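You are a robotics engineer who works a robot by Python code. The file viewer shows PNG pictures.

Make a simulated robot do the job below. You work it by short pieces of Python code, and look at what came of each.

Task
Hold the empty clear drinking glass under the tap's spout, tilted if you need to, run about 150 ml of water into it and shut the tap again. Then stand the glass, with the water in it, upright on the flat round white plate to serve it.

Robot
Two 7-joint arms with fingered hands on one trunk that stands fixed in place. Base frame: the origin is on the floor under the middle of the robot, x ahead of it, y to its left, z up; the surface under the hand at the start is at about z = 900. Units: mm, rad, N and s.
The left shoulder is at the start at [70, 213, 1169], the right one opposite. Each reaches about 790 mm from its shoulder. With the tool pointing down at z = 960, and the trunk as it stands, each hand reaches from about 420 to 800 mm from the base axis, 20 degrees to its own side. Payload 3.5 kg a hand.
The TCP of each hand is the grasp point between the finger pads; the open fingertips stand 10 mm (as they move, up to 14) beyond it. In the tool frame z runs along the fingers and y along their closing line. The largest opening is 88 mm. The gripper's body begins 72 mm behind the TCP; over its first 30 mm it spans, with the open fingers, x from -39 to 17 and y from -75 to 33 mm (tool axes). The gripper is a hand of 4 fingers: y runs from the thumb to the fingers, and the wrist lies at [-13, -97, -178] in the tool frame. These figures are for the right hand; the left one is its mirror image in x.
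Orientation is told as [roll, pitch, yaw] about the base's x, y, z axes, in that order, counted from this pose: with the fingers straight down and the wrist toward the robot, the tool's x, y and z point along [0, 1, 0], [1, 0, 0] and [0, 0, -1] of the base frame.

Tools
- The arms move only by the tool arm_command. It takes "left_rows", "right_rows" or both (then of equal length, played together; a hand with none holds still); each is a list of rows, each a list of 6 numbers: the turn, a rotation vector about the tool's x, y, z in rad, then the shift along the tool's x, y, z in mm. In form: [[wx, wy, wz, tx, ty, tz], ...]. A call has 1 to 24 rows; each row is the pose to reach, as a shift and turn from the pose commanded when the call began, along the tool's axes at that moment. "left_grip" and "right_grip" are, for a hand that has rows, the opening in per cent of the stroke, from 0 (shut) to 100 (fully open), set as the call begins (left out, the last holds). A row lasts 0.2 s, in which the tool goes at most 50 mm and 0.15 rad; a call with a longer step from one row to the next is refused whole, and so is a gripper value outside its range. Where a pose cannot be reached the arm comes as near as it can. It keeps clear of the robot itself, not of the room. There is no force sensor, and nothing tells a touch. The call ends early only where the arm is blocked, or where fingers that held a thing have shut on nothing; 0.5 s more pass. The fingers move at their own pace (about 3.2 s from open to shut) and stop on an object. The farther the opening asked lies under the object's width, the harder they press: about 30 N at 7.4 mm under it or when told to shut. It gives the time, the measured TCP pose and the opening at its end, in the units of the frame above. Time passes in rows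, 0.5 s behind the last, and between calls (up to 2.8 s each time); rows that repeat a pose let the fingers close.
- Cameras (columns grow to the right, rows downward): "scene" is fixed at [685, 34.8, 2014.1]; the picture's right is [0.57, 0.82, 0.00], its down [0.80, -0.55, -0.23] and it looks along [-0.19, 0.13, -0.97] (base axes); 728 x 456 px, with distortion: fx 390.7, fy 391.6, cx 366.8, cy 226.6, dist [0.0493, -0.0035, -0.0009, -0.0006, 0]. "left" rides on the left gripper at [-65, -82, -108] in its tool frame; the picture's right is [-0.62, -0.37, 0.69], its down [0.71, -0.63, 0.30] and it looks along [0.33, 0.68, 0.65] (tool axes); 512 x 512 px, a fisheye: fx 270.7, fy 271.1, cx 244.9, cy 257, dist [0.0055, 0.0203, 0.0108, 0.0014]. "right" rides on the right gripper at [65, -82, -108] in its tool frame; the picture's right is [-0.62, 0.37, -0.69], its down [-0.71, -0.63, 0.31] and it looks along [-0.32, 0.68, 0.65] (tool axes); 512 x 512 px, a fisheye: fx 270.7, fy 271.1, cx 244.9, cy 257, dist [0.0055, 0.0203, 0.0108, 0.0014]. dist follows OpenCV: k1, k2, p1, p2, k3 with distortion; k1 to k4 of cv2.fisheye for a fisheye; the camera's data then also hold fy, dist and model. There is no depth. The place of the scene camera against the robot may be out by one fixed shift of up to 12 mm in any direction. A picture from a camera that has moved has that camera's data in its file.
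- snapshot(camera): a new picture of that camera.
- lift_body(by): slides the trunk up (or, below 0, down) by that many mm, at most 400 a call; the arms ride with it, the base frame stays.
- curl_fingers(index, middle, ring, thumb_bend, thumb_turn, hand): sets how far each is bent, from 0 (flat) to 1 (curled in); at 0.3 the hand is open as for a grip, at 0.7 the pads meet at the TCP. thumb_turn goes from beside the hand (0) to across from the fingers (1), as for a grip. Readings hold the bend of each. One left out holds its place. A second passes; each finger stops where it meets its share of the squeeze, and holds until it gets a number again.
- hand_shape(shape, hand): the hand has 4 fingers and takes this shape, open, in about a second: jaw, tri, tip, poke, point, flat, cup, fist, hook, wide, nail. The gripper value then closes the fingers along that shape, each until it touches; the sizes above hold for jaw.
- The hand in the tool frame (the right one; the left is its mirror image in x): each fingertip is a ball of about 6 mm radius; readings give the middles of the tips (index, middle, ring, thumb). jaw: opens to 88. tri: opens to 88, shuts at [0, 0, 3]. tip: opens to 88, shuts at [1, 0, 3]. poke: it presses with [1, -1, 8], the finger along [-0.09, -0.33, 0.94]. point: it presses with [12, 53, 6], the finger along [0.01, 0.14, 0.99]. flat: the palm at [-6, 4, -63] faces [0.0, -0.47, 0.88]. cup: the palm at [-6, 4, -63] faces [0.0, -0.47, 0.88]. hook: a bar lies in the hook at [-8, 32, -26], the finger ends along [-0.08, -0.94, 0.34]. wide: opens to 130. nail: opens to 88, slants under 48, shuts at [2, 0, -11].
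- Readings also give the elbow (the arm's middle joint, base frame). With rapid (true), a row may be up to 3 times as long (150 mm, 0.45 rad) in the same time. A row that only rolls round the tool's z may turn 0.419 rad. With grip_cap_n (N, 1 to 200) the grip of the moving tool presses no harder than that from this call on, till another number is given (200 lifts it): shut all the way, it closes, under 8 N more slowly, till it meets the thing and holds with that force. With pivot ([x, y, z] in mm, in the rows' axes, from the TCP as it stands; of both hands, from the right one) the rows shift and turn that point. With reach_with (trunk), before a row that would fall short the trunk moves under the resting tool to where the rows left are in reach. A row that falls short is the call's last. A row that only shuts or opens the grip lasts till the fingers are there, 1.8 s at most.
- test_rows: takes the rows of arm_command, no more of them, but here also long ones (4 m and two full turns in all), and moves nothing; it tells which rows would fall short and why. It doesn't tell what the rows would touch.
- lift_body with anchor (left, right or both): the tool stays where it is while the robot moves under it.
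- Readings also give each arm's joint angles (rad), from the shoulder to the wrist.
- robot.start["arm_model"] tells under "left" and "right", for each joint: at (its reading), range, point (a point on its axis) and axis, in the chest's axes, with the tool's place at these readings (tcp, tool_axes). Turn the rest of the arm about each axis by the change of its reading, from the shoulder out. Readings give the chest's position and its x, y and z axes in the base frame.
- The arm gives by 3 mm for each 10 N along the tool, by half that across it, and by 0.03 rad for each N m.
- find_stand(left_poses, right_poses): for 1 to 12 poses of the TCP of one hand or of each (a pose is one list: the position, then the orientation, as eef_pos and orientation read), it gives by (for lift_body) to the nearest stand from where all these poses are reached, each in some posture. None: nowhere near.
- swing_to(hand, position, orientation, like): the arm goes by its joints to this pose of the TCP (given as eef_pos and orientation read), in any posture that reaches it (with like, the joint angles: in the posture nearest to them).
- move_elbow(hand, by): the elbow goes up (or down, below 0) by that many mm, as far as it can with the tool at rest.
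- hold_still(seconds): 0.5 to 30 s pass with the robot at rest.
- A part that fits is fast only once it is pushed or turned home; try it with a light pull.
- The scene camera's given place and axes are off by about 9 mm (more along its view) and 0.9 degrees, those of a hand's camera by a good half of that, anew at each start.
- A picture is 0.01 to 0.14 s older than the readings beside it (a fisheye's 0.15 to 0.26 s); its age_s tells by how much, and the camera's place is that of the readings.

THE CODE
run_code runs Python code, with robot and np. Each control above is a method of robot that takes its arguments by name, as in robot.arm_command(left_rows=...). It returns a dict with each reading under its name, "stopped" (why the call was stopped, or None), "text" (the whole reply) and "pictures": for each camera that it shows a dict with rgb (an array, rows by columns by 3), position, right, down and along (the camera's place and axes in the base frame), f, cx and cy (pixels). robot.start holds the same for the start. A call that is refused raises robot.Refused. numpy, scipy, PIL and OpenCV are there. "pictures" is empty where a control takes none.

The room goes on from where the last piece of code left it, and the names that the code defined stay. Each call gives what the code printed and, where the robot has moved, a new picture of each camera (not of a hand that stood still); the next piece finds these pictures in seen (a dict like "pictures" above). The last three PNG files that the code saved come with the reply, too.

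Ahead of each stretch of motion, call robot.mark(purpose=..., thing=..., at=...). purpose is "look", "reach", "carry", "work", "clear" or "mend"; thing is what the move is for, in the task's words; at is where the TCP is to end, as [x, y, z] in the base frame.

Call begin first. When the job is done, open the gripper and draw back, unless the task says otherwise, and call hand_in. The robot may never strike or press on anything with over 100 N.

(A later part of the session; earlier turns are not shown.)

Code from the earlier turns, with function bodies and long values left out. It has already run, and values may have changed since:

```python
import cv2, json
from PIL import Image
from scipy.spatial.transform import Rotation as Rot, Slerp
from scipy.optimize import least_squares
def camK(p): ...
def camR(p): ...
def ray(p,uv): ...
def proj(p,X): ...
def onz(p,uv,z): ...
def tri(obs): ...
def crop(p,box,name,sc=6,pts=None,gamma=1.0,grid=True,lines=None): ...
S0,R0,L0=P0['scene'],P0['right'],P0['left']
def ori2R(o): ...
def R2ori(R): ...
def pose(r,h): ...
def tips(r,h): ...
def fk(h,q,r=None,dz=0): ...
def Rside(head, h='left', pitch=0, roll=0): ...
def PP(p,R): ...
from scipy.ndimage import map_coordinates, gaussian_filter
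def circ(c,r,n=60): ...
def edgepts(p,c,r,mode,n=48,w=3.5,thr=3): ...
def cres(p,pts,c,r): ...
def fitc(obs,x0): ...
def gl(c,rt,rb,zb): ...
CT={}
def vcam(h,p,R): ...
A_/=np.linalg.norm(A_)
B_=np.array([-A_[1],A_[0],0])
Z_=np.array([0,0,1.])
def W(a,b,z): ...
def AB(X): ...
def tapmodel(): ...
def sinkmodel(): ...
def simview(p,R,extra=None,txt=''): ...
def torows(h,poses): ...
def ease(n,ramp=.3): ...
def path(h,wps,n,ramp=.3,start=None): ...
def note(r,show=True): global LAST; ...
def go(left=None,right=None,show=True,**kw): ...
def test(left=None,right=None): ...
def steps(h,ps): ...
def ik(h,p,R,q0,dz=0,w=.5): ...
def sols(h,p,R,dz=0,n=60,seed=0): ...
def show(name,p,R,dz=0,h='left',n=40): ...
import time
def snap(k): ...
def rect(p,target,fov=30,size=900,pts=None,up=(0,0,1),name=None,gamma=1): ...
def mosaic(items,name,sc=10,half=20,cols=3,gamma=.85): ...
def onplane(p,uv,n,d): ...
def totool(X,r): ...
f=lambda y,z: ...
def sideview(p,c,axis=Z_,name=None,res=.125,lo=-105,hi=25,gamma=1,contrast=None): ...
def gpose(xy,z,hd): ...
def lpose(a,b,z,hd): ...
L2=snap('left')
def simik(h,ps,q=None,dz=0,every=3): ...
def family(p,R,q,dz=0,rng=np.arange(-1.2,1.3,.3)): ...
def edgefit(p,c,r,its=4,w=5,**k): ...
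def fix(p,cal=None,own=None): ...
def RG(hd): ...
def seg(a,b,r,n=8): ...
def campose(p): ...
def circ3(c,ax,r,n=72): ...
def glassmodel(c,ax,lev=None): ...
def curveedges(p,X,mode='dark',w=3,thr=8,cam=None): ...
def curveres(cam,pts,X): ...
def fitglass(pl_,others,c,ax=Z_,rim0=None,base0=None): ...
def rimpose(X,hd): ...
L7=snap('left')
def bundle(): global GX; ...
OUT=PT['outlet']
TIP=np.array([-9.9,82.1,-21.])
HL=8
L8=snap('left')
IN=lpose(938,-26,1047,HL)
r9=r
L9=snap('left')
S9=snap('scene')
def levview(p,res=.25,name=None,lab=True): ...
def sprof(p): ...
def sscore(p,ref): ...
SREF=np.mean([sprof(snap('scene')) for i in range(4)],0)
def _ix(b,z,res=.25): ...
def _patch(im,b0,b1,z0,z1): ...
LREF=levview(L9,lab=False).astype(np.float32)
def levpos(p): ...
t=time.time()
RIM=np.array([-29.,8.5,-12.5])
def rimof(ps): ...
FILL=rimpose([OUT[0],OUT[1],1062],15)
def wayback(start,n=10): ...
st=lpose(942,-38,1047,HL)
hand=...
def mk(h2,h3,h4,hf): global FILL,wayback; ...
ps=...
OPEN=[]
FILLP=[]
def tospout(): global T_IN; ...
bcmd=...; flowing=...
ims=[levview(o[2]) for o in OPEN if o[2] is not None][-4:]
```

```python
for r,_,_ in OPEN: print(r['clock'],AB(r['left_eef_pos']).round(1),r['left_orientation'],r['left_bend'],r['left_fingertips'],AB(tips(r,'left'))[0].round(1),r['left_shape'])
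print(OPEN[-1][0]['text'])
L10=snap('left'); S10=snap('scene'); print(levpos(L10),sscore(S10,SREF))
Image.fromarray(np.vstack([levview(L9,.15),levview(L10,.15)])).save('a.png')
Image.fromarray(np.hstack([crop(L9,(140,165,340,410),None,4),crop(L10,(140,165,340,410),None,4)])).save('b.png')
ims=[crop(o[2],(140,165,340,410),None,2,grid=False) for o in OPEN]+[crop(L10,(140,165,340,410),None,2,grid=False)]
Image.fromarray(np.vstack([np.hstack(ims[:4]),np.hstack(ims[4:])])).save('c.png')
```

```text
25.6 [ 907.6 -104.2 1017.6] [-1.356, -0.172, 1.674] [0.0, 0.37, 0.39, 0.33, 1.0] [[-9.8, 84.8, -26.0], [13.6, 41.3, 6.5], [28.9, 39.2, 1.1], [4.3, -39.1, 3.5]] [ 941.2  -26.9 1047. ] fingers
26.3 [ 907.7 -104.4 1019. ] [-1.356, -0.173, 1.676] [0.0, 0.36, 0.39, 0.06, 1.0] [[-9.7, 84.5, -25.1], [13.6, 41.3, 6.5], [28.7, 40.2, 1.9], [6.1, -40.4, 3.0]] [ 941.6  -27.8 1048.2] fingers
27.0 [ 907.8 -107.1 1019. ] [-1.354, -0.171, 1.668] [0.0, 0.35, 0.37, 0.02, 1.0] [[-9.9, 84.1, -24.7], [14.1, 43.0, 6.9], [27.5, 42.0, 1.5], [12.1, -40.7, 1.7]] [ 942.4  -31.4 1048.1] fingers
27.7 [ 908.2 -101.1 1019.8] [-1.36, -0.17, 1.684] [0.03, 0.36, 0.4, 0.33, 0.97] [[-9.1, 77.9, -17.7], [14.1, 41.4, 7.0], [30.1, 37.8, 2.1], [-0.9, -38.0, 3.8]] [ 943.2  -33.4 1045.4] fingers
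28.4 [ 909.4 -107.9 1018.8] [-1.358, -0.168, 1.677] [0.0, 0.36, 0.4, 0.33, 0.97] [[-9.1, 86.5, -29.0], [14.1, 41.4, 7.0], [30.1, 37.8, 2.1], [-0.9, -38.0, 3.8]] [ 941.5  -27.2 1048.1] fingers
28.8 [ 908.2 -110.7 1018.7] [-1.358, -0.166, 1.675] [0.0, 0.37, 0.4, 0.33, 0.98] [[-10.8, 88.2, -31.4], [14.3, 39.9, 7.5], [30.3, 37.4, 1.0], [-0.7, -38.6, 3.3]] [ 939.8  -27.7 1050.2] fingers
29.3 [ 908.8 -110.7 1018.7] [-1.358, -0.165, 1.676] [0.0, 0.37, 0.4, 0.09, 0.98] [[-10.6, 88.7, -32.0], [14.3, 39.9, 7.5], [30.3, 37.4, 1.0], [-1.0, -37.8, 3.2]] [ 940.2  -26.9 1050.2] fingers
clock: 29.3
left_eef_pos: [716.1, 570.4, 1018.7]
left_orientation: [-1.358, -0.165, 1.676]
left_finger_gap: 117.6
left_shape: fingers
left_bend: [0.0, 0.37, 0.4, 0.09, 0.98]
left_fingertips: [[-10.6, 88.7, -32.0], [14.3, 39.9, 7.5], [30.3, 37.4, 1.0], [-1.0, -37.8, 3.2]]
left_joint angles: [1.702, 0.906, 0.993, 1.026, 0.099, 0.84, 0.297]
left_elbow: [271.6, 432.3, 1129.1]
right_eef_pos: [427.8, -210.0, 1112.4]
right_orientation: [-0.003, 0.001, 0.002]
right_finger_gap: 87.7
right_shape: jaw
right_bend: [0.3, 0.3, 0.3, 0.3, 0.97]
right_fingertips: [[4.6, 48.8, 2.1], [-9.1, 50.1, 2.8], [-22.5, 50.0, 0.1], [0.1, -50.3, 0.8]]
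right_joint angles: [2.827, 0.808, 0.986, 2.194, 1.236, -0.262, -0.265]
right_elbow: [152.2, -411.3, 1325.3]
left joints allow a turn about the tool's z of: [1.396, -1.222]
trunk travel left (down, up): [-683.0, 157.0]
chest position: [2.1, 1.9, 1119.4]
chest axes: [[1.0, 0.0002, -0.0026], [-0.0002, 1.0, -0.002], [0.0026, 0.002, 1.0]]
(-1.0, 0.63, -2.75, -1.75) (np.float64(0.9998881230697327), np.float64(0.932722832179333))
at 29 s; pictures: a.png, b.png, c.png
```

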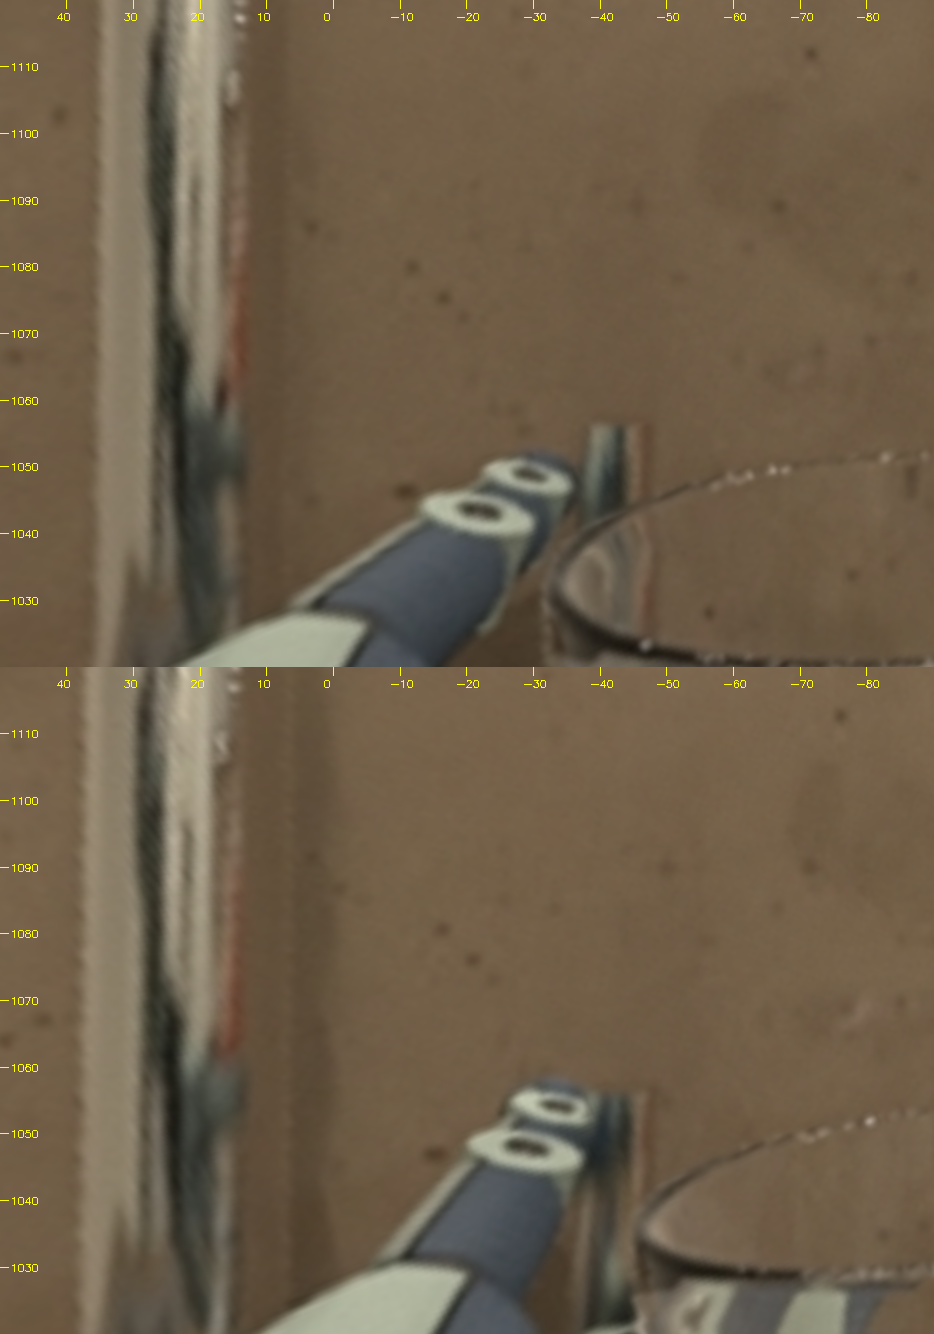

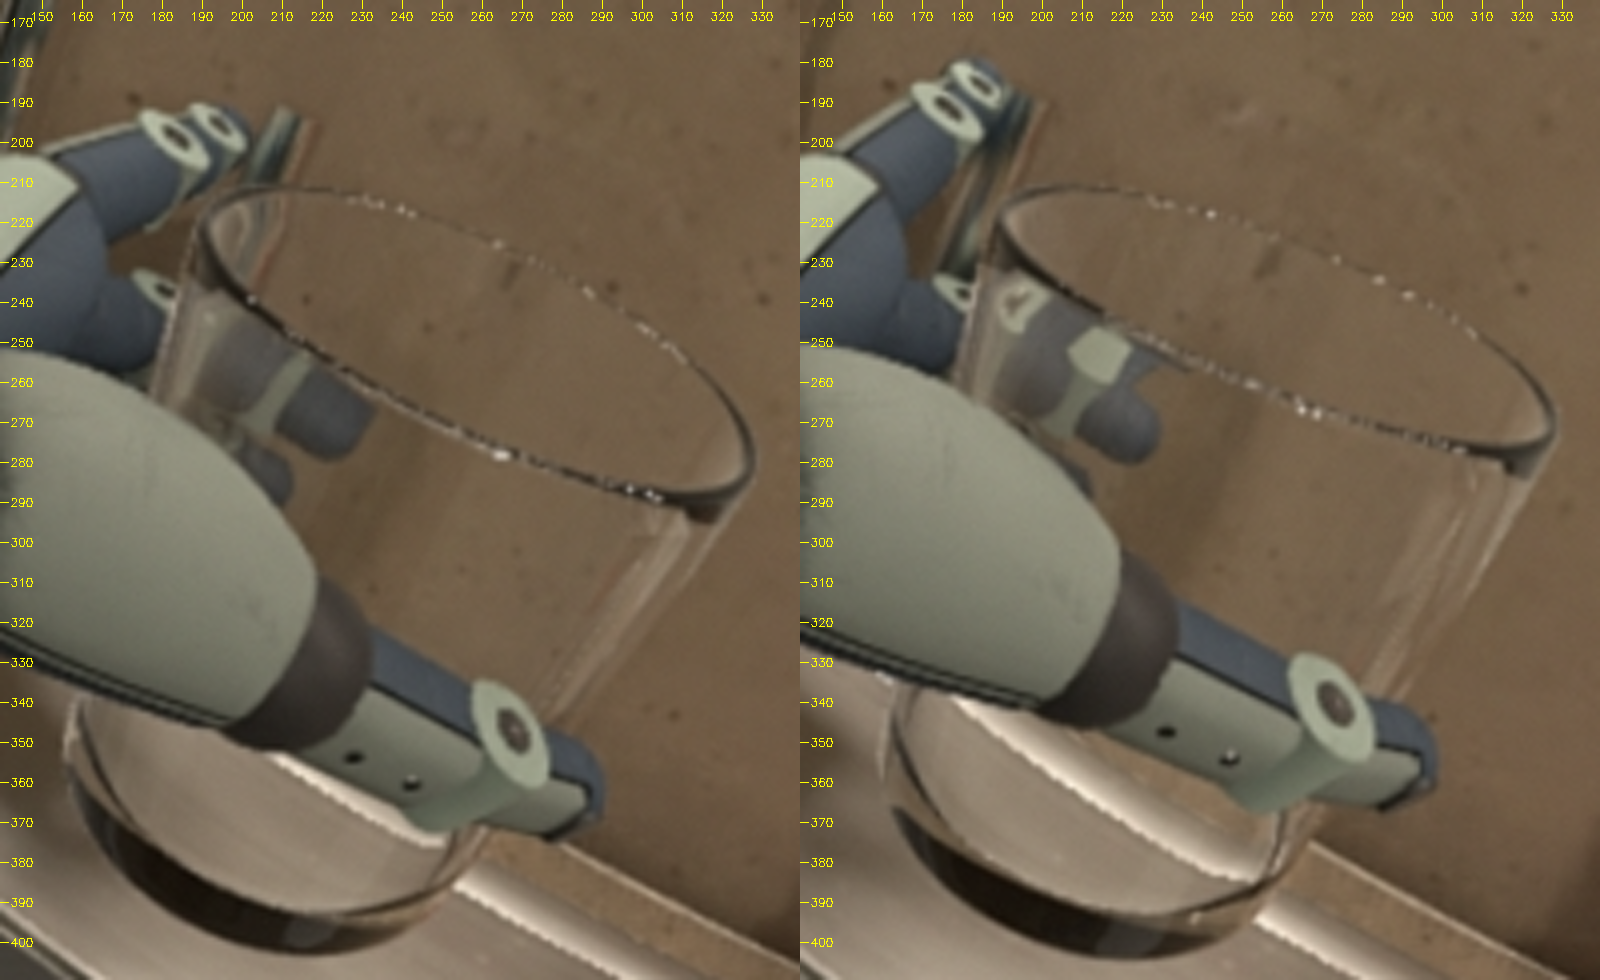

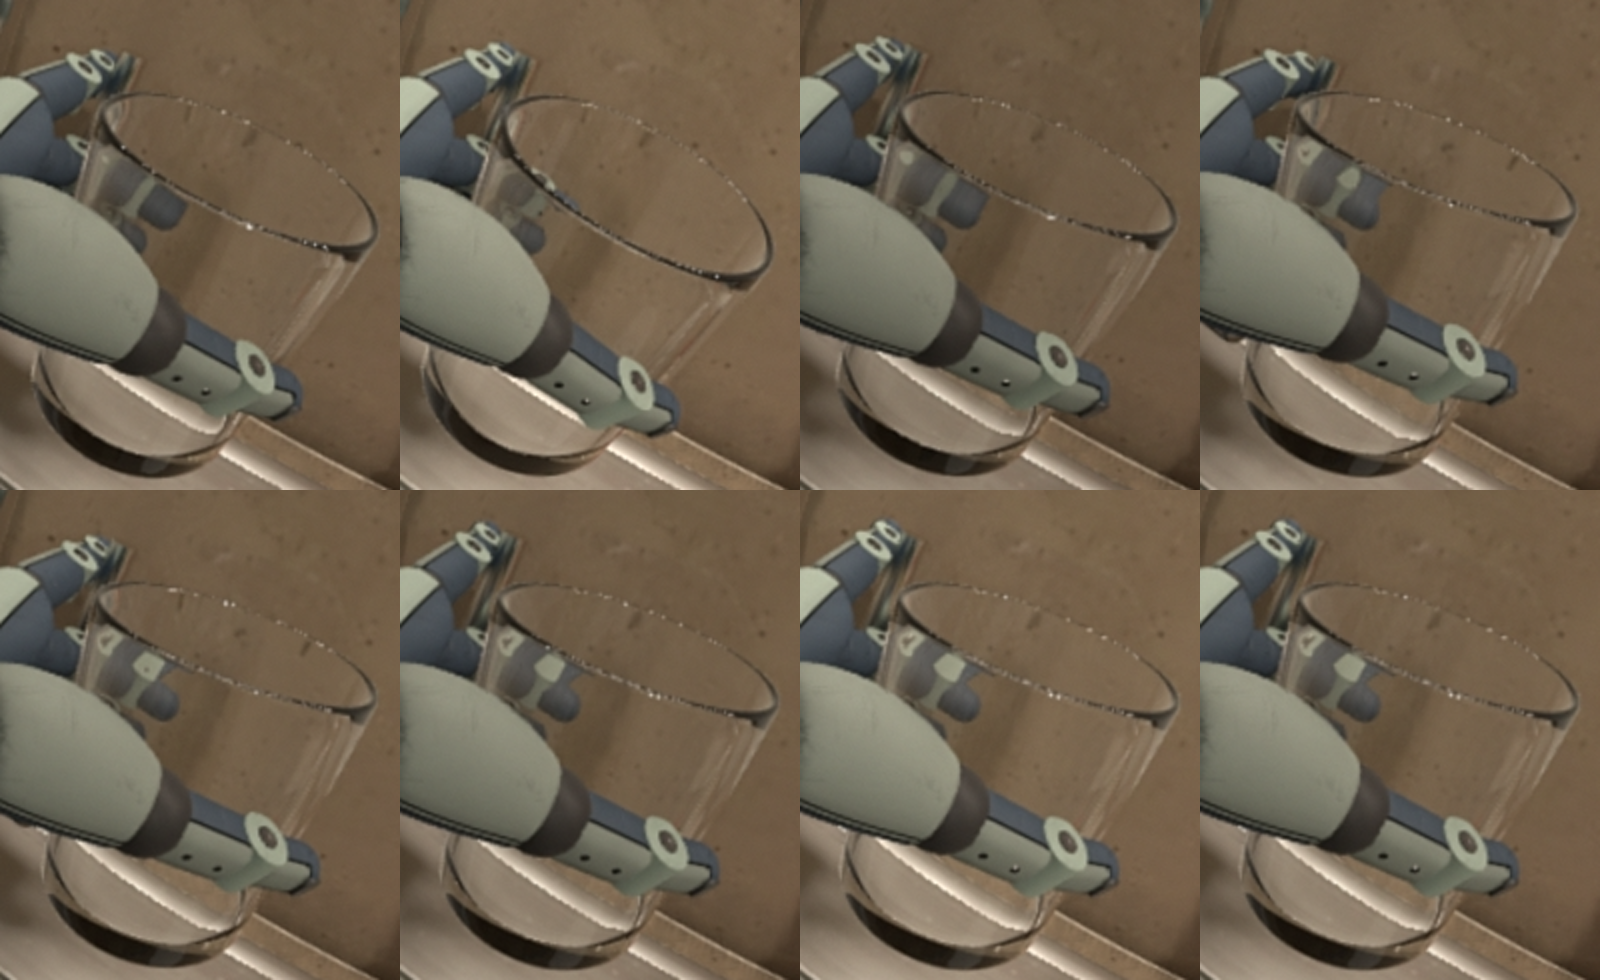

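```python
def atcmd(p,ps):
    q=dict(p); q['position']=ps[0]+ps[1]@CT['left'][0]; q['right'],q['down'],q['along']=CT['left'][1]@ps[1].T; q['own']=0; return q
cm=[IN]+[lpose(942,b,1047,HL) for b in(-30,-31.5,-33,-35.5,-37,-38.5,-40,-40)]
pics=[L9]+[o[2] for o in OPEN]+[L10]; rs=[r9]+[o[0] for o in OPEN]+[OPEN[-1][0]]
ims=[]
for c,p,r in zip(cm,pics,rs):
    a,Ra,_=fk('left',r['left_joint angles'],r9)
    print(np.round(levpos(atcmd(p,c)),2),'fk-cmd',AB(a-c[0]).round(1),np.degrees(Rot.from_matrix(Ra@c[1].T).as_rotvec()).round(2),'read-cmd',AB(pose(r,'left')[0]-c[0]).round(1),np.degrees(Rot.from_matrix(pose(r,'left')[1]@c[1].T).as_rotvec()).round(2),r['chest position'])
    ims.append(levview(atcmd(p,c),.125,lab=False)[440:600])
Image.fromarray(np.vstack(ims)).save('a.png')
a=rect(L7,W(930,-35,975),22,700,gamma=.7); b=rect(L2,W(930,-35,975),14,700,gamma=.7)
Image.fromarray(np.hstack([a,b])).save('b.png')
rect(L0,W(930,-35,955),12,700,gamma=.7,name='c.png');
```

```text
[ 1.25  0.99 -1.75 -3.  ] fk-cmd [-1.8 -1.2  1.3] [ 0.07  0.12 -0.11] read-cmd [ 0.5 -2.7 -2. ] [ 0.1   0.36 -0.04] [4.0, 1.3, 1119.2]
[ 2.75  0.91 -1.5  -4.25] fk-cmd [-1.  -1.5  0.3] [0.04 0.12 0.09] read-cmd [ 1.5 -1.9 -1.6] [0.06 0.13 0.03] [3.5, 1.5, 1119.1]
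[ 3.    0.59 -1.75 -4.75] fk-cmd [-0.5  0.9  0.4] [0.16 0.21 0.2 ] read-cmd [ 1.5 -0.6 -0.2] [0.12 0.14 0.15] [3.2, 1.5, 1119.2]
[ 3.25  0.54 -3.75 -7.  ] fk-cmd [-0.8 -0.6  1.2] [ 0.09  0.11 -0.22] read-cmd [ 1.6 -1.9 -0.2] [-0.01  0.24 -0.29] [3.9, 1.4, 1119.1]
[2.75 0.7  4.75 2.  ] fk-cmd [0.3 4.2 1.6] [ 0.1  -0.07  0.61] read-cmd [2.  6.6 0.6] [-0.03 -0.1   0.57] [2.2, 2.6, 1118.7]
[ 3.    0.71  2.75 -0.25] fk-cmd [0.1 1.3 1.5] [-0.01 -0.1   0.27] read-cmd [ 3.2  1.3 -0.4] [-0.15 -0.    0.19] [1.7, 1.5, 1119.4]
[ 3.75  0.63 -0.75 -4.5 ] fk-cmd [-0.8  0.3  0.9] [-0.1  -0.    0.11] read-cmd [ 2.   0.1 -0.5] [-0.27 -0.02  0.07] [2.2, 1.6, 1119.4]
[ 0.25  0.63 -2.5  -2.75] fk-cmd [-0.4  0.8  2.6] [-0.18 -0.24  0.15] read-cmd [ 2.6  1.5 -0.5] [-0.33 -0.02  0.13] [2.1, 1.9, 1119.4]
[ 0.25  0.63 -2.5  -2.75] fk-cmd [-0.4  0.8  2.6] [-0.18 -0.24  0.15] read-cmd [ 2.6  1.5 -0.5] [-0.33 -0.02  0.13] [2.1, 1.9, 1119.4]
at 29 s; pictures: a.png, b.png, c.png
```

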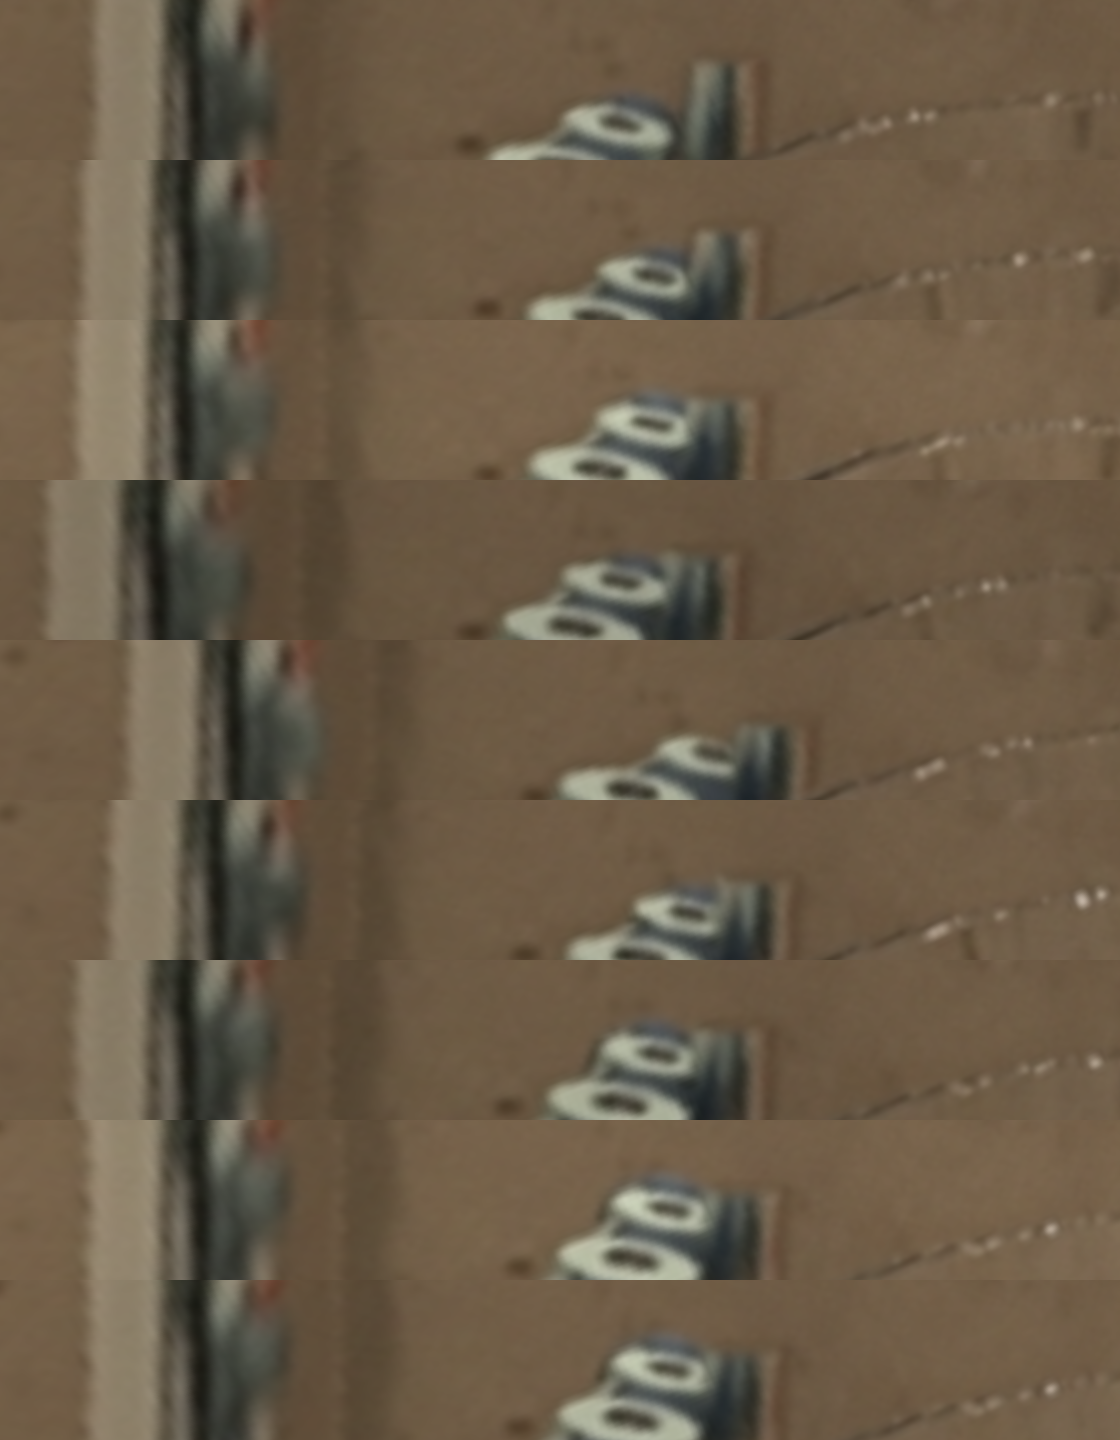

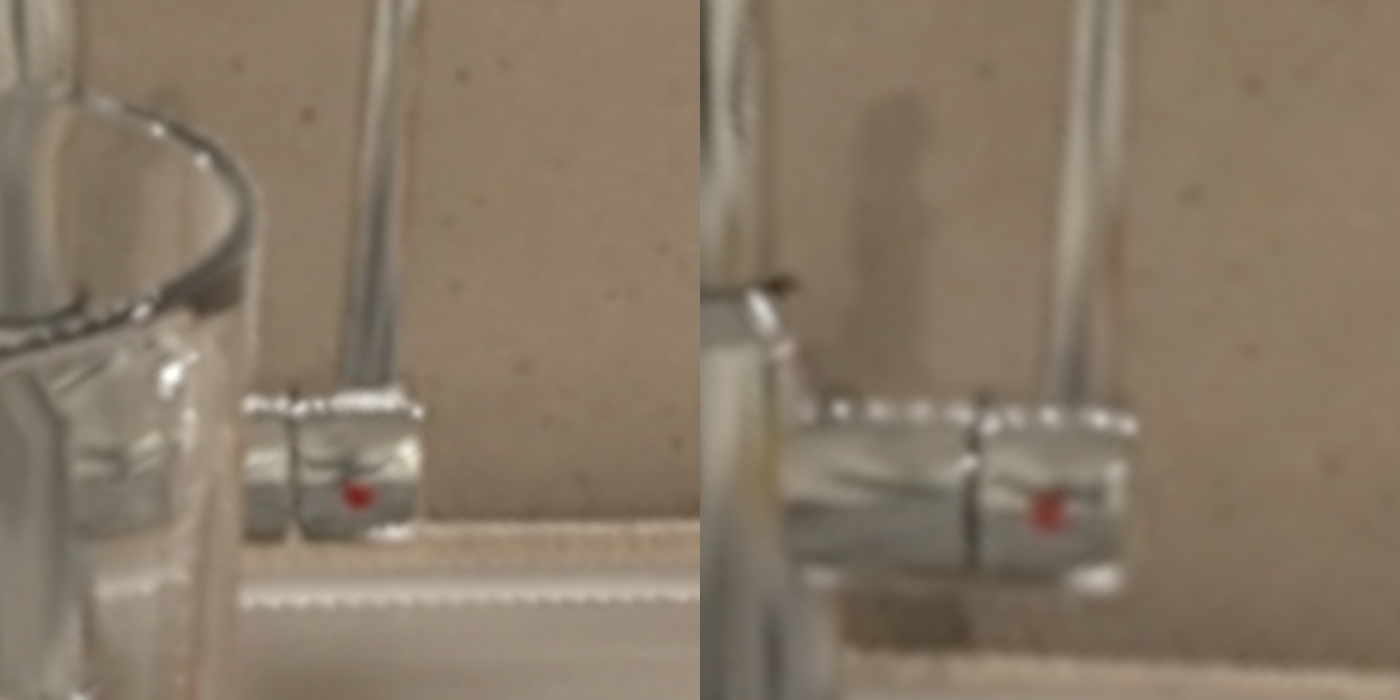

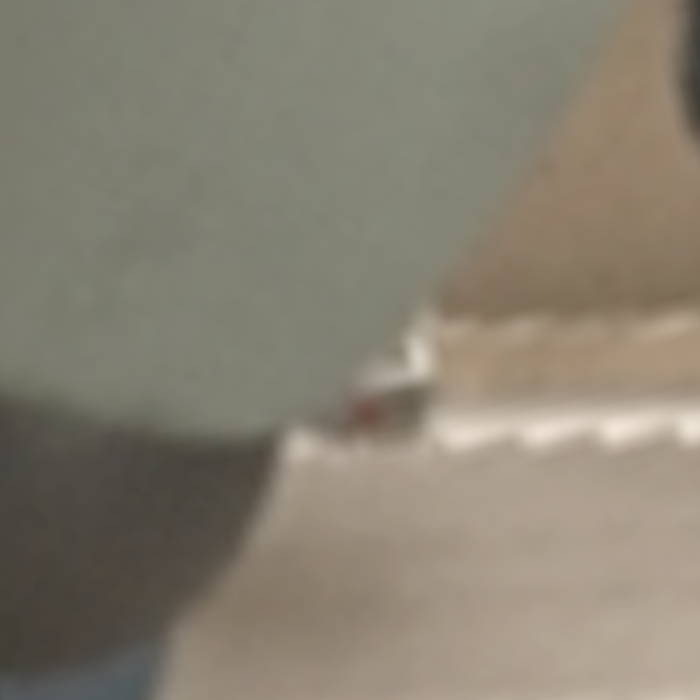

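```python
def hp(p):
    if 'hp' not in p:
        gi=np.log(p['rgb'].astype(float).mean(2)+5); p['hp']=np.clip(gaussian_filter(gi,1.0)-gaussian_filter(gi,3.5),-.05,.05)
    return p['hp']
handmask=np.zeros((512,512),np.uint8); cv2.fillPoly(handmask,[np.array([(0,245),(25,245),(125,190),(175,165),(225,180),(300,220),(345,270),(310,400),(220,420),(140,380),(100,420),(80,511),(0,511)],np.int32)],1)
def wallpts(cams,aw):
    bb,zz=np.meshgrid(np.arange(200,-260,-1.5),np.arange(915,1250,1.5)); X=(aw*A_+bb[...,None]*B_+zz[...,None]*Z_).reshape(-1,3); ok=np.ones(len(X),bool)
    for c in cams:
        uv=proj(c,X); ok&=(uv>8).all(1)&(uv<503).all(1)&(np.hypot(uv[:,0]-245,uv[:,1]-257)<290); u=np.clip(uv,0,511).astype(int); ok&=handmask[u[:,1],u[:,0]]==0
        Y=AB(c['position']+(X-c['position'])*((933-c['position']@A_)/(aw-c['position']@A_)))
        ok&=~((Y[:,1]>-5)&(Y[:,1]<50))&~((Y[:,1]>-70)&(Y[:,1]<60)&(Y[:,2]<1068))&(Y[:,1]>-230)&~((Y[:,2]>1150)&(Y[:,1]>0))
    return X[ok]
def register(p,ref,aw=997,own0=None):
    c0=fix(ref); X=wallpts([c0,fix(p,own=0)],aw); v0=map_coordinates(hp(ref),proj(c0,X)[:,::-1].T,order=1); k=np.argsort(-np.abs(v0))[:4000]; X,v0=X[k],v0[k]
    def f(x): return np.r_[(map_coordinates(hp(p),proj(fix(p,own=x),X)[:,::-1].T,order=1)-v0)/.02,x[:3]/.003,x[3:]/2]
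    best=min(((np.sum(f(np.r_[0,0,0,dx,dy,0])[:-6]**2),dx,dy) for dx in np.arange(-8,8.1,1) for dy in np.arange(-8,8.1,1)))
    o=least_squares(f,np.r_[0,0,0,best[1:],0]+1e-4,x_scale=[.003]*3+[1]*3,diff_step=None,jac='3-point'); p['own']=o.x
    return o.x,round(float(np.corrcoef(o.fun[:-6]*.02+v0,v0)[0,1]),2)
L8['own']=np.zeros(6)
for aw in(990,997,1004): print(aw,register(L10,L8,aw))
ims=[levview(L8,.125,lab=False)[440:600]]
for p in pics:
    print(register(p,L8)); ims.append(levview(p,.125,lab=False)[440:600])
im=np.vstack(ims); im[::4,780]=(0,255,255); im[::4,105]=(0,255,255); Image.fromarray(im).save('a.png')
```

```text
990 (array([ 0.001, -0.003, -0.005, -3.433, -0.086, -2.092]), 0.88)
997 (array([ 0.005, -0.001, -0.007, -2.743, -1.332, -1.783]), 0.9)
1004 (array([ 0.005, -0.001, -0.006, -2.075, -1.307, -0.861]), 0.89)
(array([ 0.005,  0.001, -0.004, -1.352, -0.38 , -4.535]), 0.88)
(array([ 0.006,  0.004, -0.005, -1.745, -3.111, -2.325]), 0.87)
(array([ 0.009,  0.001, -0.007, -1.034, -2.304, -1.298]), 0.87)
(array([ 0.008,  0.   , -0.005,  0.256, -1.324, -1.44 ]), 0.88)
(array([ 0.01 ,  0.   , -0.007, -0.295, -1.261, -1.228]), 0.85)
(array([ 0.005,  0.004, -0.003, -2.268, -4.42 , -2.264]), 0.88)
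(array([ 0.006,  0.002, -0.005, -2.543, -1.756, -1.325]), 0.9)
(array([ 0.005, -0.001, -0.007, -2.705, -1.383, -1.784]), 0.9)
(array([ 0.005, -0.001, -0.007, -2.743, -1.332, -1.783]), 0.9)
at 29 s; pictures: a.png
```

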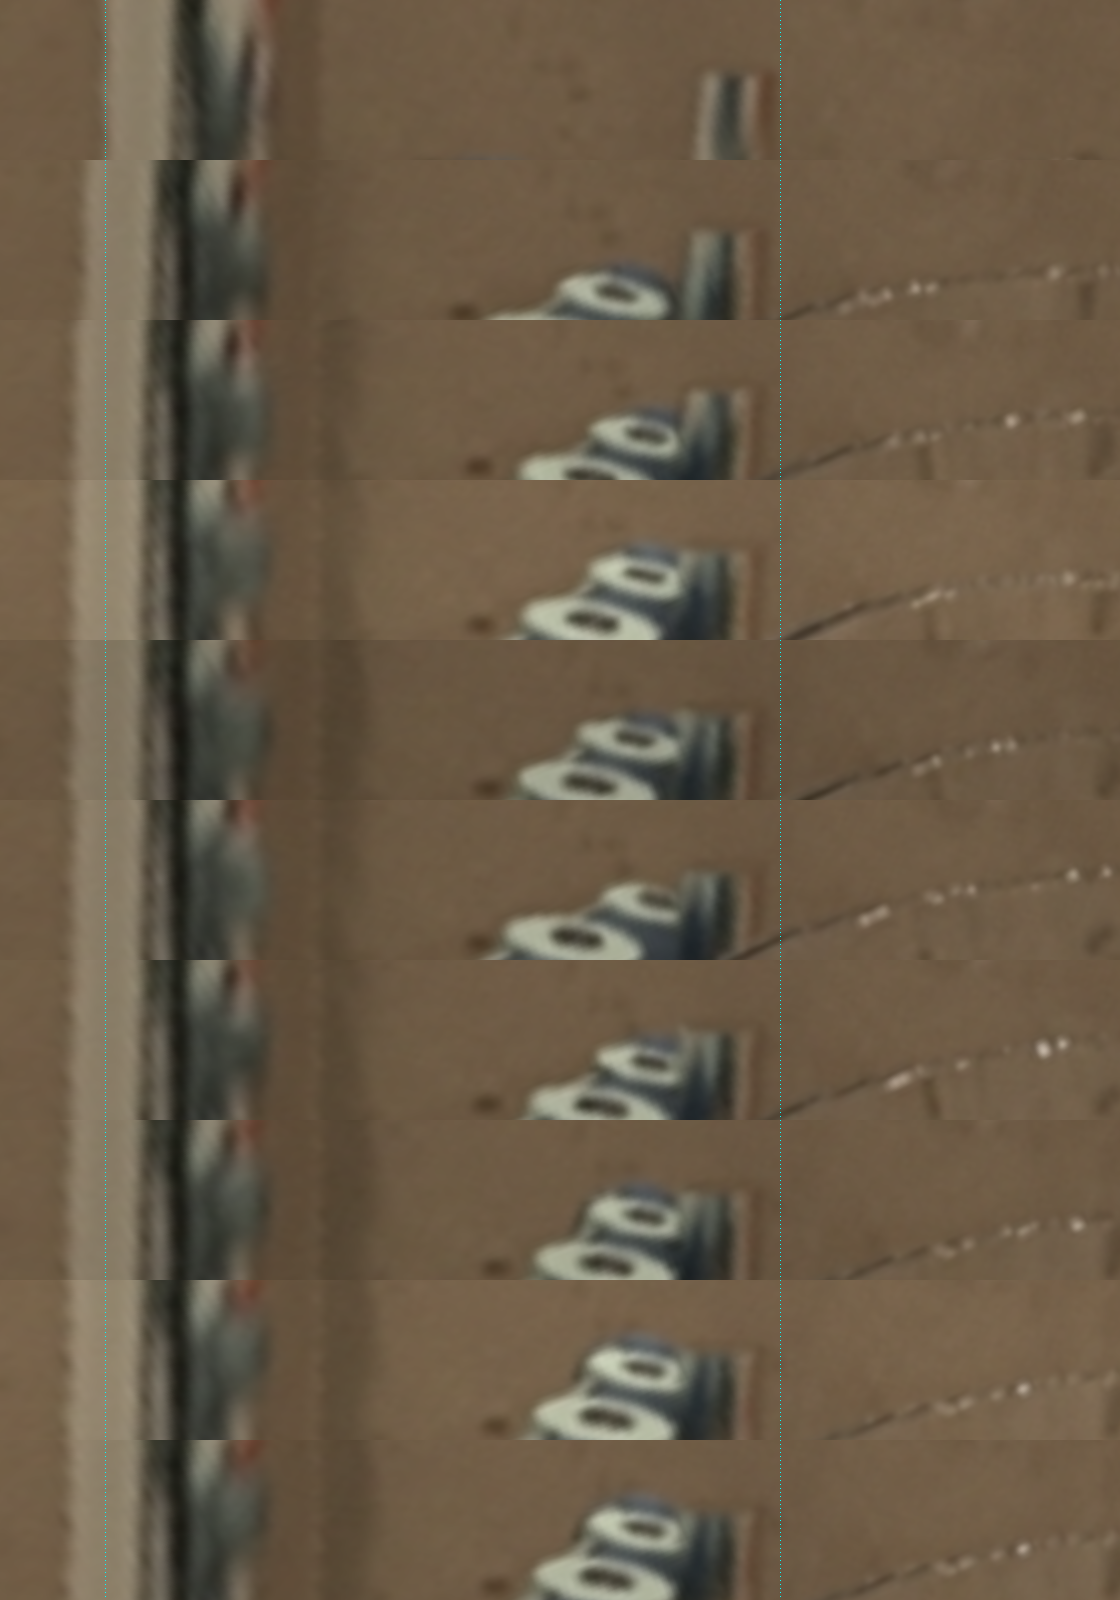

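```python
HK=lpose(941,-17,1043,HL)
robot.mark(purpose='mend',thing="the tap's lever, which does not tilt outward: hook it to draw it forward",at=[float(v) for v in HK[0].round()])
r=go(path('left',[HK],5,.4)); print(r['left_fingertips'],AB(tips(r,'left')))
r=note(robot.curl_fingers(hand='left',index=0.16)); r11=r; print(r['left_fingertips'],AB(tips(r,'left')))
```

```text
t 30.8 stopped None chest [4.3, -0.0, 1119.9]
left [ 703.4  576.5 1014.6] err [ 5.149 -6.392 -0.552] [-0.073  0.346 -0.672] gap 111.2 [0.0, 0.37, 0.41, 0.33, 0.97] q [1.728, 0.967, 0.949, 1.093, 0.054, 0.836, 0.272] elbow [257.4, 444.0, 1132.8]
right [ 428.3 -211.6 1110.7] err [ 0.7  0.1 -0.5] [-0.    -0.     0.115] gap 87.7 [0.3, 0.3, 0.3, 0.3, 0.97] q [2.827, 0.808, 0.988, 2.194, 1.236, -0.262, -0.264] elbow [153.0, -408.3, 1326.6]
[[-8.4, 82.8, -22.6], [15.1, 40.0, 8.1], [30.2, 36.1, 1.4], [-1.5, -40.0, 3.3]] [[ 940.168  -23.783 1041.525]
 [ 935.076  -68.217 1005.107]
 [ 926.557  -63.082  991.353]
 [ 881.346 -129.859 1008.57 ]]
t 31.7 stopped None chest [3.4, -0.7, 1119.8]
left [ 699.4  578.3 1018. ] err [ 1.149 -4.592  2.848] [-0.086 -0.11  -0.234] gap 99.0 [0.12, 0.39, 0.42, 0.33, 0.97] q [1.728, 0.967, 0.951, 1.093, 0.054, 0.843, 0.278] elbow [254.4, 442.8, 1134.2]
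right [ 427.9 -211.8 1111.6] err [ 0.3 -0.1  0.4] [0.115 0.    0.114] gap 87.7 [0.3, 0.3, 0.3, 0.3, 0.97] q [2.827, 0.806, 0.988, 2.192, 1.236, -0.264, -0.264] elbow [152.7, -410.4, 1327.1]
[[-6.9, 71.0, -10.3], [14.9, 36.6, 8.0], [30.5, 36.1, 2.2], [-0.6, -41.1, 3.5]] [[ 939.926  -35.152 1038.718]
 [ 931.17   -66.49  1008.143]
 [ 925.502  -59.334  994.218]
 [ 879.518 -126.673 1010.944]]
at 32 s; pictures: scene, left
```

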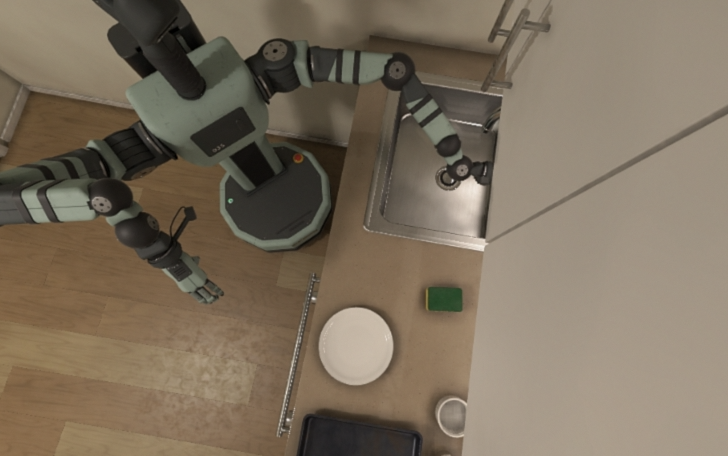

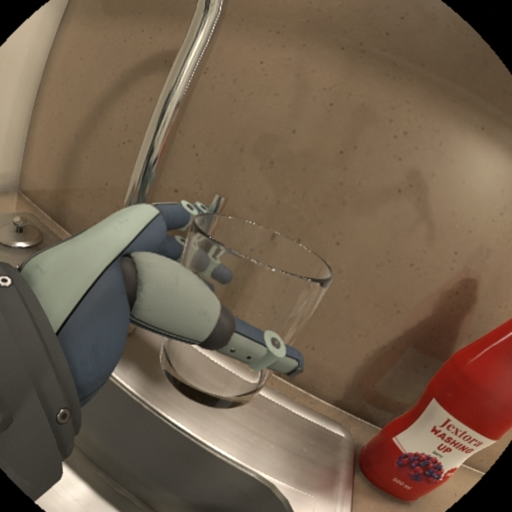

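```python
L11=snap('left'); S11=snap('scene'); print(register(L11,L8,1002))
Image.fromarray(np.hstack([crop(L9,(140,165,340,410),None,4),crop(L11,(140,165,340,410),None,4)])).save('a.png')
crop(L11,(150,165,270,275),'b.png',9)
crop(S11,(420,100,520,200),'c.png',9,gamma=.8,pts=proj(fix(S11),[OUT-Z_*d for d in range(0,381,20)]));
```

```text
(array([ 0.008,  0.002, -0.007, -0.213, -1.313, -1.17 ]), 0.87)
at 32 s; pictures: a.png, b.png, c.png
```

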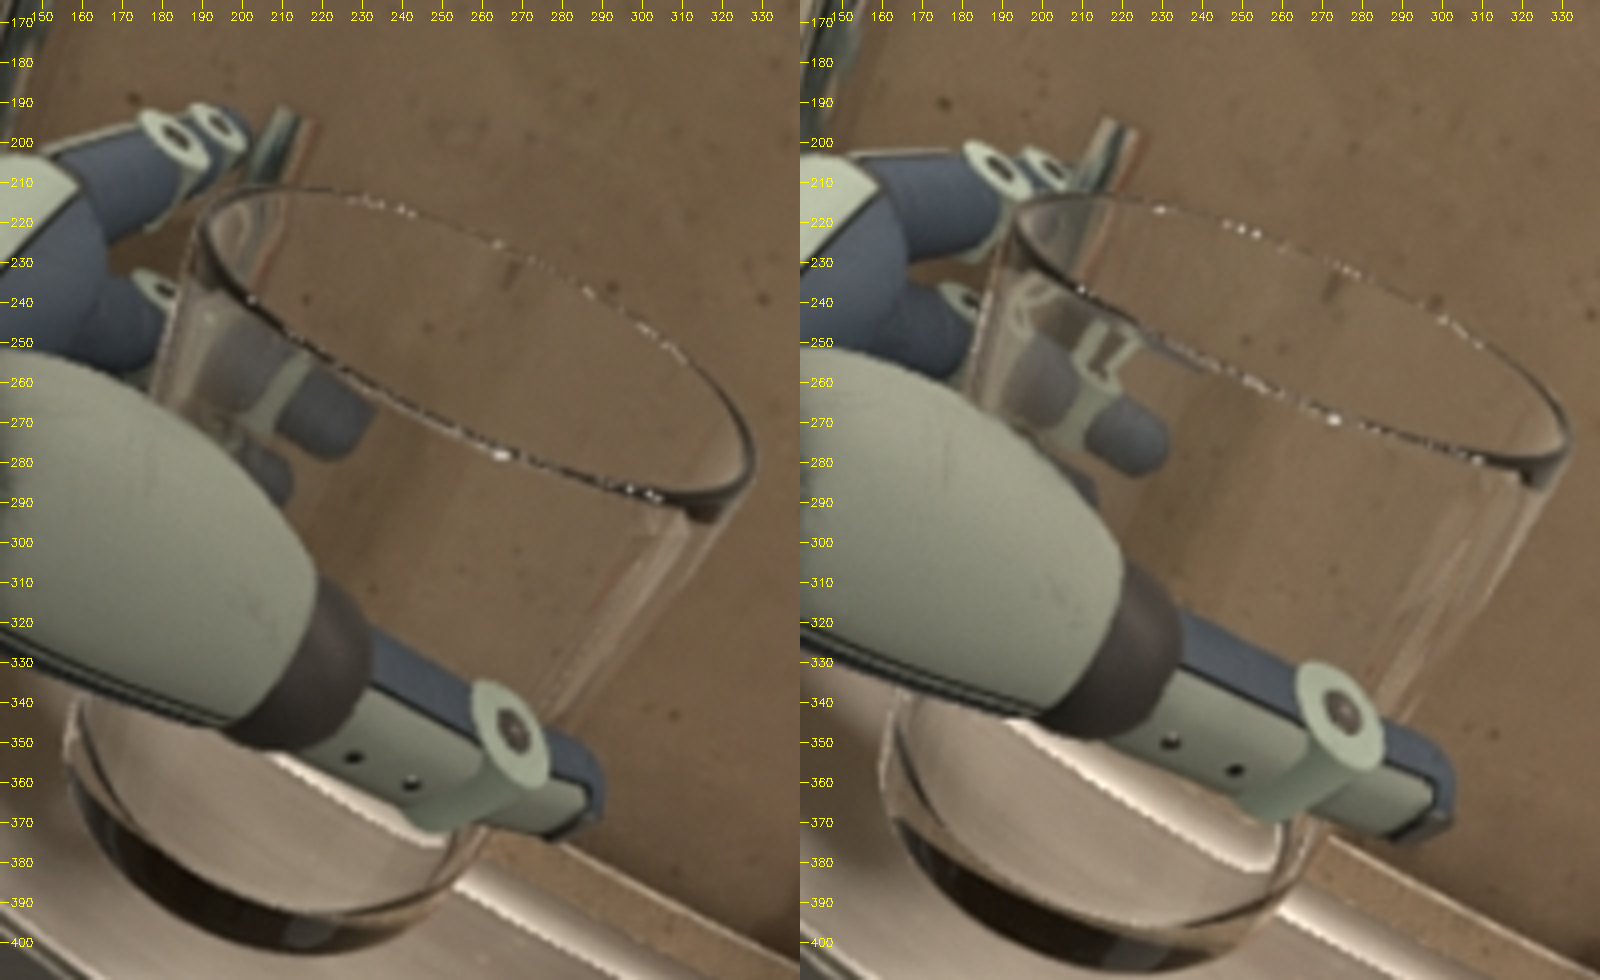

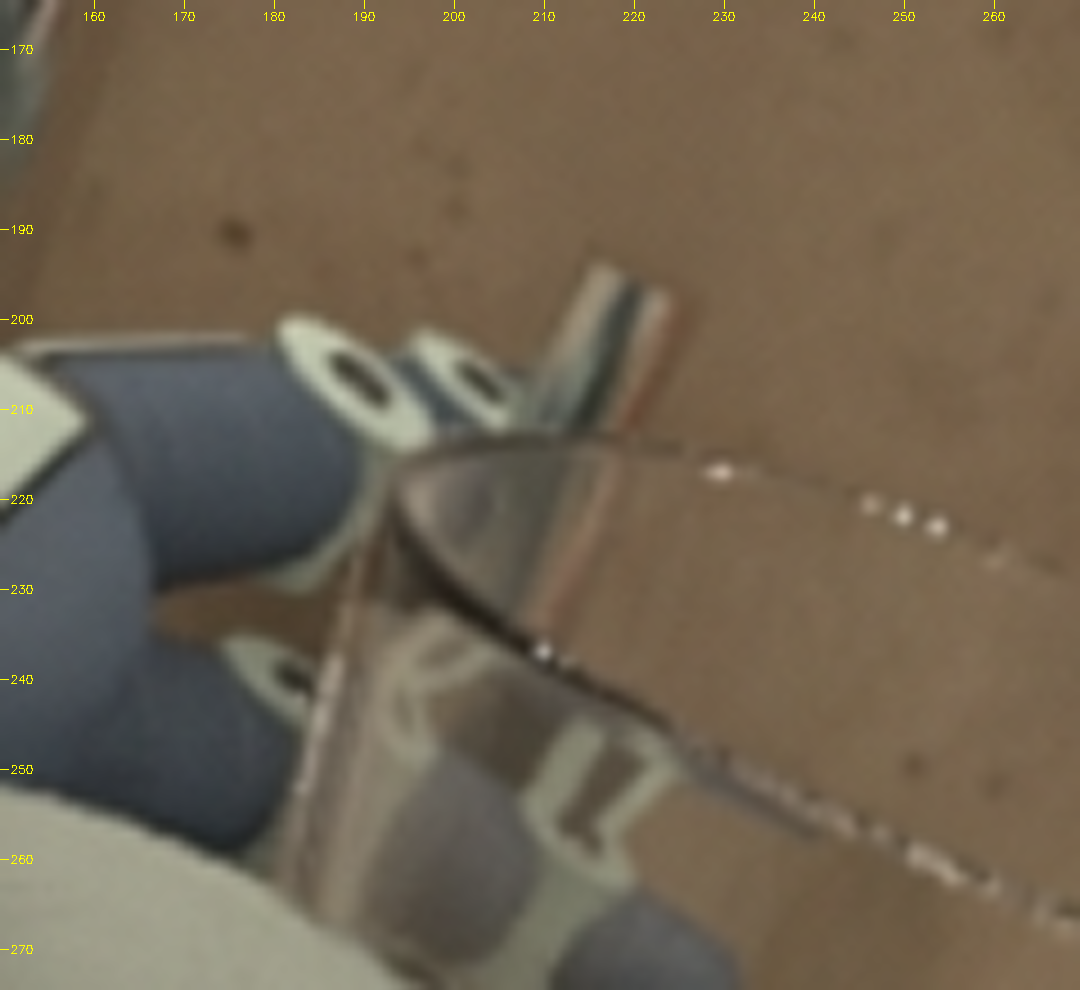

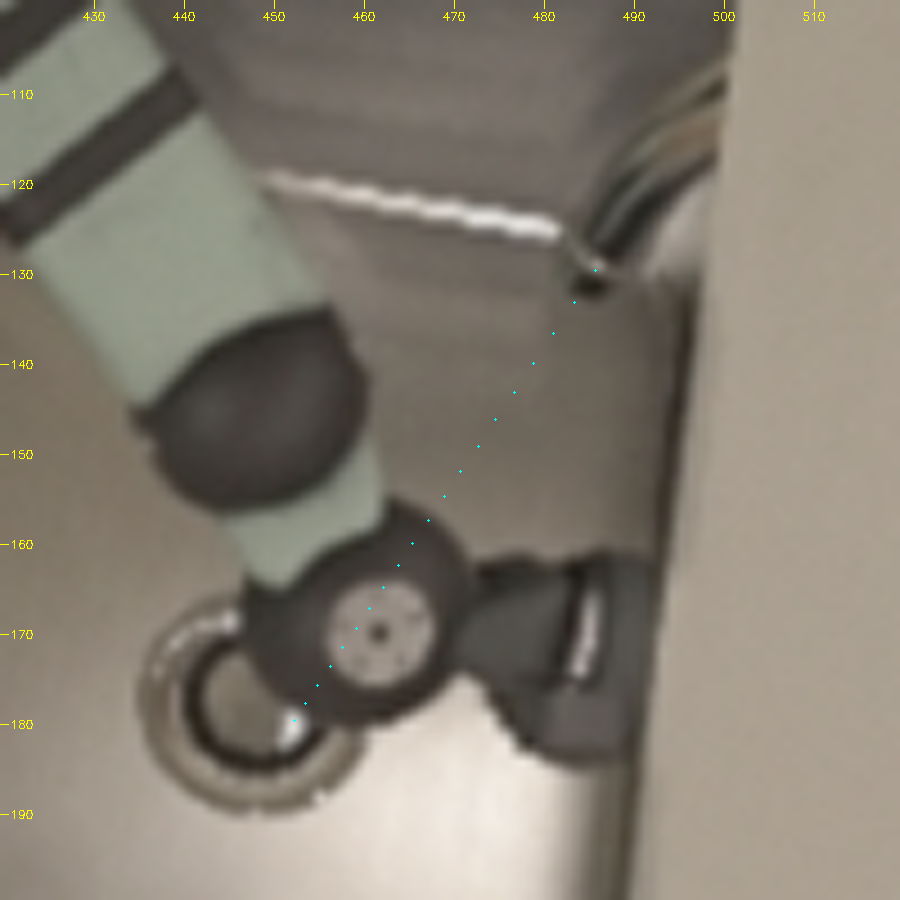

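```python
zs=np.arange(1078,965,-4.); suv=proj(fix(S9),[[OUT[0],OUT[1],z] for z in zs])
SREF=np.mean([sprof(snap('scene')) for i in range(3)],0)
LREF=levview(L11,lab=False).astype(np.float32)
def levfwd(p):
    register(p,L8,1002); im=levview(p,lab=False).astype(np.float32)
    T,t0=_patch(LREF,-33,-51,1049,1061); I,i0=_patch(im,-10,-62,1038,1066)
    _,mx,_,loc=cv2.minMaxLoc(cv2.matchTemplate(I,T,cv2.TM_CCOEFF_NORMED)); sh=(i0[0]+loc[0]-t0[0])*.25
    c=AB(fix(p)['position']); return round(933-(c[0]+(933-c[0])*(-42-c[1])/(-42-sh-c[1])),1),round(mx,2)
print(levfwd(L11),levfwd(L8))
robot.mark(purpose='work',thing="the tap's lever, to open the tap a little",at=[float(v) for v in lpose(928,-21,1043,HL)[0].round()])
PULL=[]; acmd=937.5; bcmd=-20.; flowing=False; FILLP=[]
for k in range(9):
    r=go([lpose(acmd,bcmd,1043,HL)],show=False)
    Sx=snap('scene'); sc=sscore(Sx,SREF)
    if sc[0]>2.0 and sc[0]>1.8*sc[1]:
        flowing=True; PULL.append((r,Sx,None)); print(k,r['clock'],acmd,'stream',sc,r['left_fingertips']); break
    Lx=snap('left'); lp=levfwd(Lx); PULL.append((r,Sx,Lx))
    print(k,r['clock'],acmd,np.round(sc,2),'lever',lp,r['left_fingertips'],AB(tips(r,'left'))[0].round(1))
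    if r['stopped'] or lp[0]>18 or (941-acmd)-lp[0]>8: break
    acmd-=2.5
if flowing:
    acmd-=2.5; st=lpose(acmd,bcmd,1043,HL)
    r=go([st],show=False); print(r['clock'])
    r=note(robot.curl_fingers(hand='left',index=0.0),False); print(r['clock'],r['left_fingertips'])
    robot.mark(purpose='work',thing="the drinking glass, held under the spout to run 150 ml into it",at=[float(v) for v in FILL[0].round()])
    r=go(wayback(st,11)); FILLP.append((r['clock'],snap('left')))
ims=[levview(o[2]) for o in PULL if o[2] is not None][-4:]
while len(ims)<4: ims.insert(0,levview(L11))
Image.fromarray(np.vstack([np.hstack(ims[:2]),np.hstack(ims[2:])])).save('a.png')
Image.fromarray(np.hstack([crop(S11,(440,115,505,185),None,9),crop(PULL[-1][1],(440,115,505,185),None,9)])).save('b.png')
if FILLP: crop(FILLP[0][1],(140,130,350,420),'c.png',4)
```

```text
(np.float64(0.0), 1.0) (np.float64(-1.3), 0.9)
0 32.3 937.5 [0.81 0.47] lever (np.float64(0.0), 0.99) [[-5.7, 70.0, -10.0], [15.5, 37.7, 8.6], [30.5, 36.1, 2.2], [-0.6, -41.1, 3.5]] [ 939.   -35.9 1035.2]
1 32.8 935.0 [1.04 0.52] lever (np.float64(-0.6), 0.98) [[-5.7, 70.0, -10.0], [15.5, 37.7, 8.6], [30.5, 36.1, 2.2], [-0.1, -41.4, 4.0]] [ 937.3  -34.5 1033.3]
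2 33.5 932.5 [1.   0.56] lever (np.float64(-0.6), 0.94) [[-4.7, 69.4, -9.4], [15.0, 38.6, 7.7], [29.6, 37.2, 2.7], [-1.2, -40.5, 3.6]] [ 935.1  -34.4 1031.9]
at 33 s; pictures: scene, left, a.png, b.png
```

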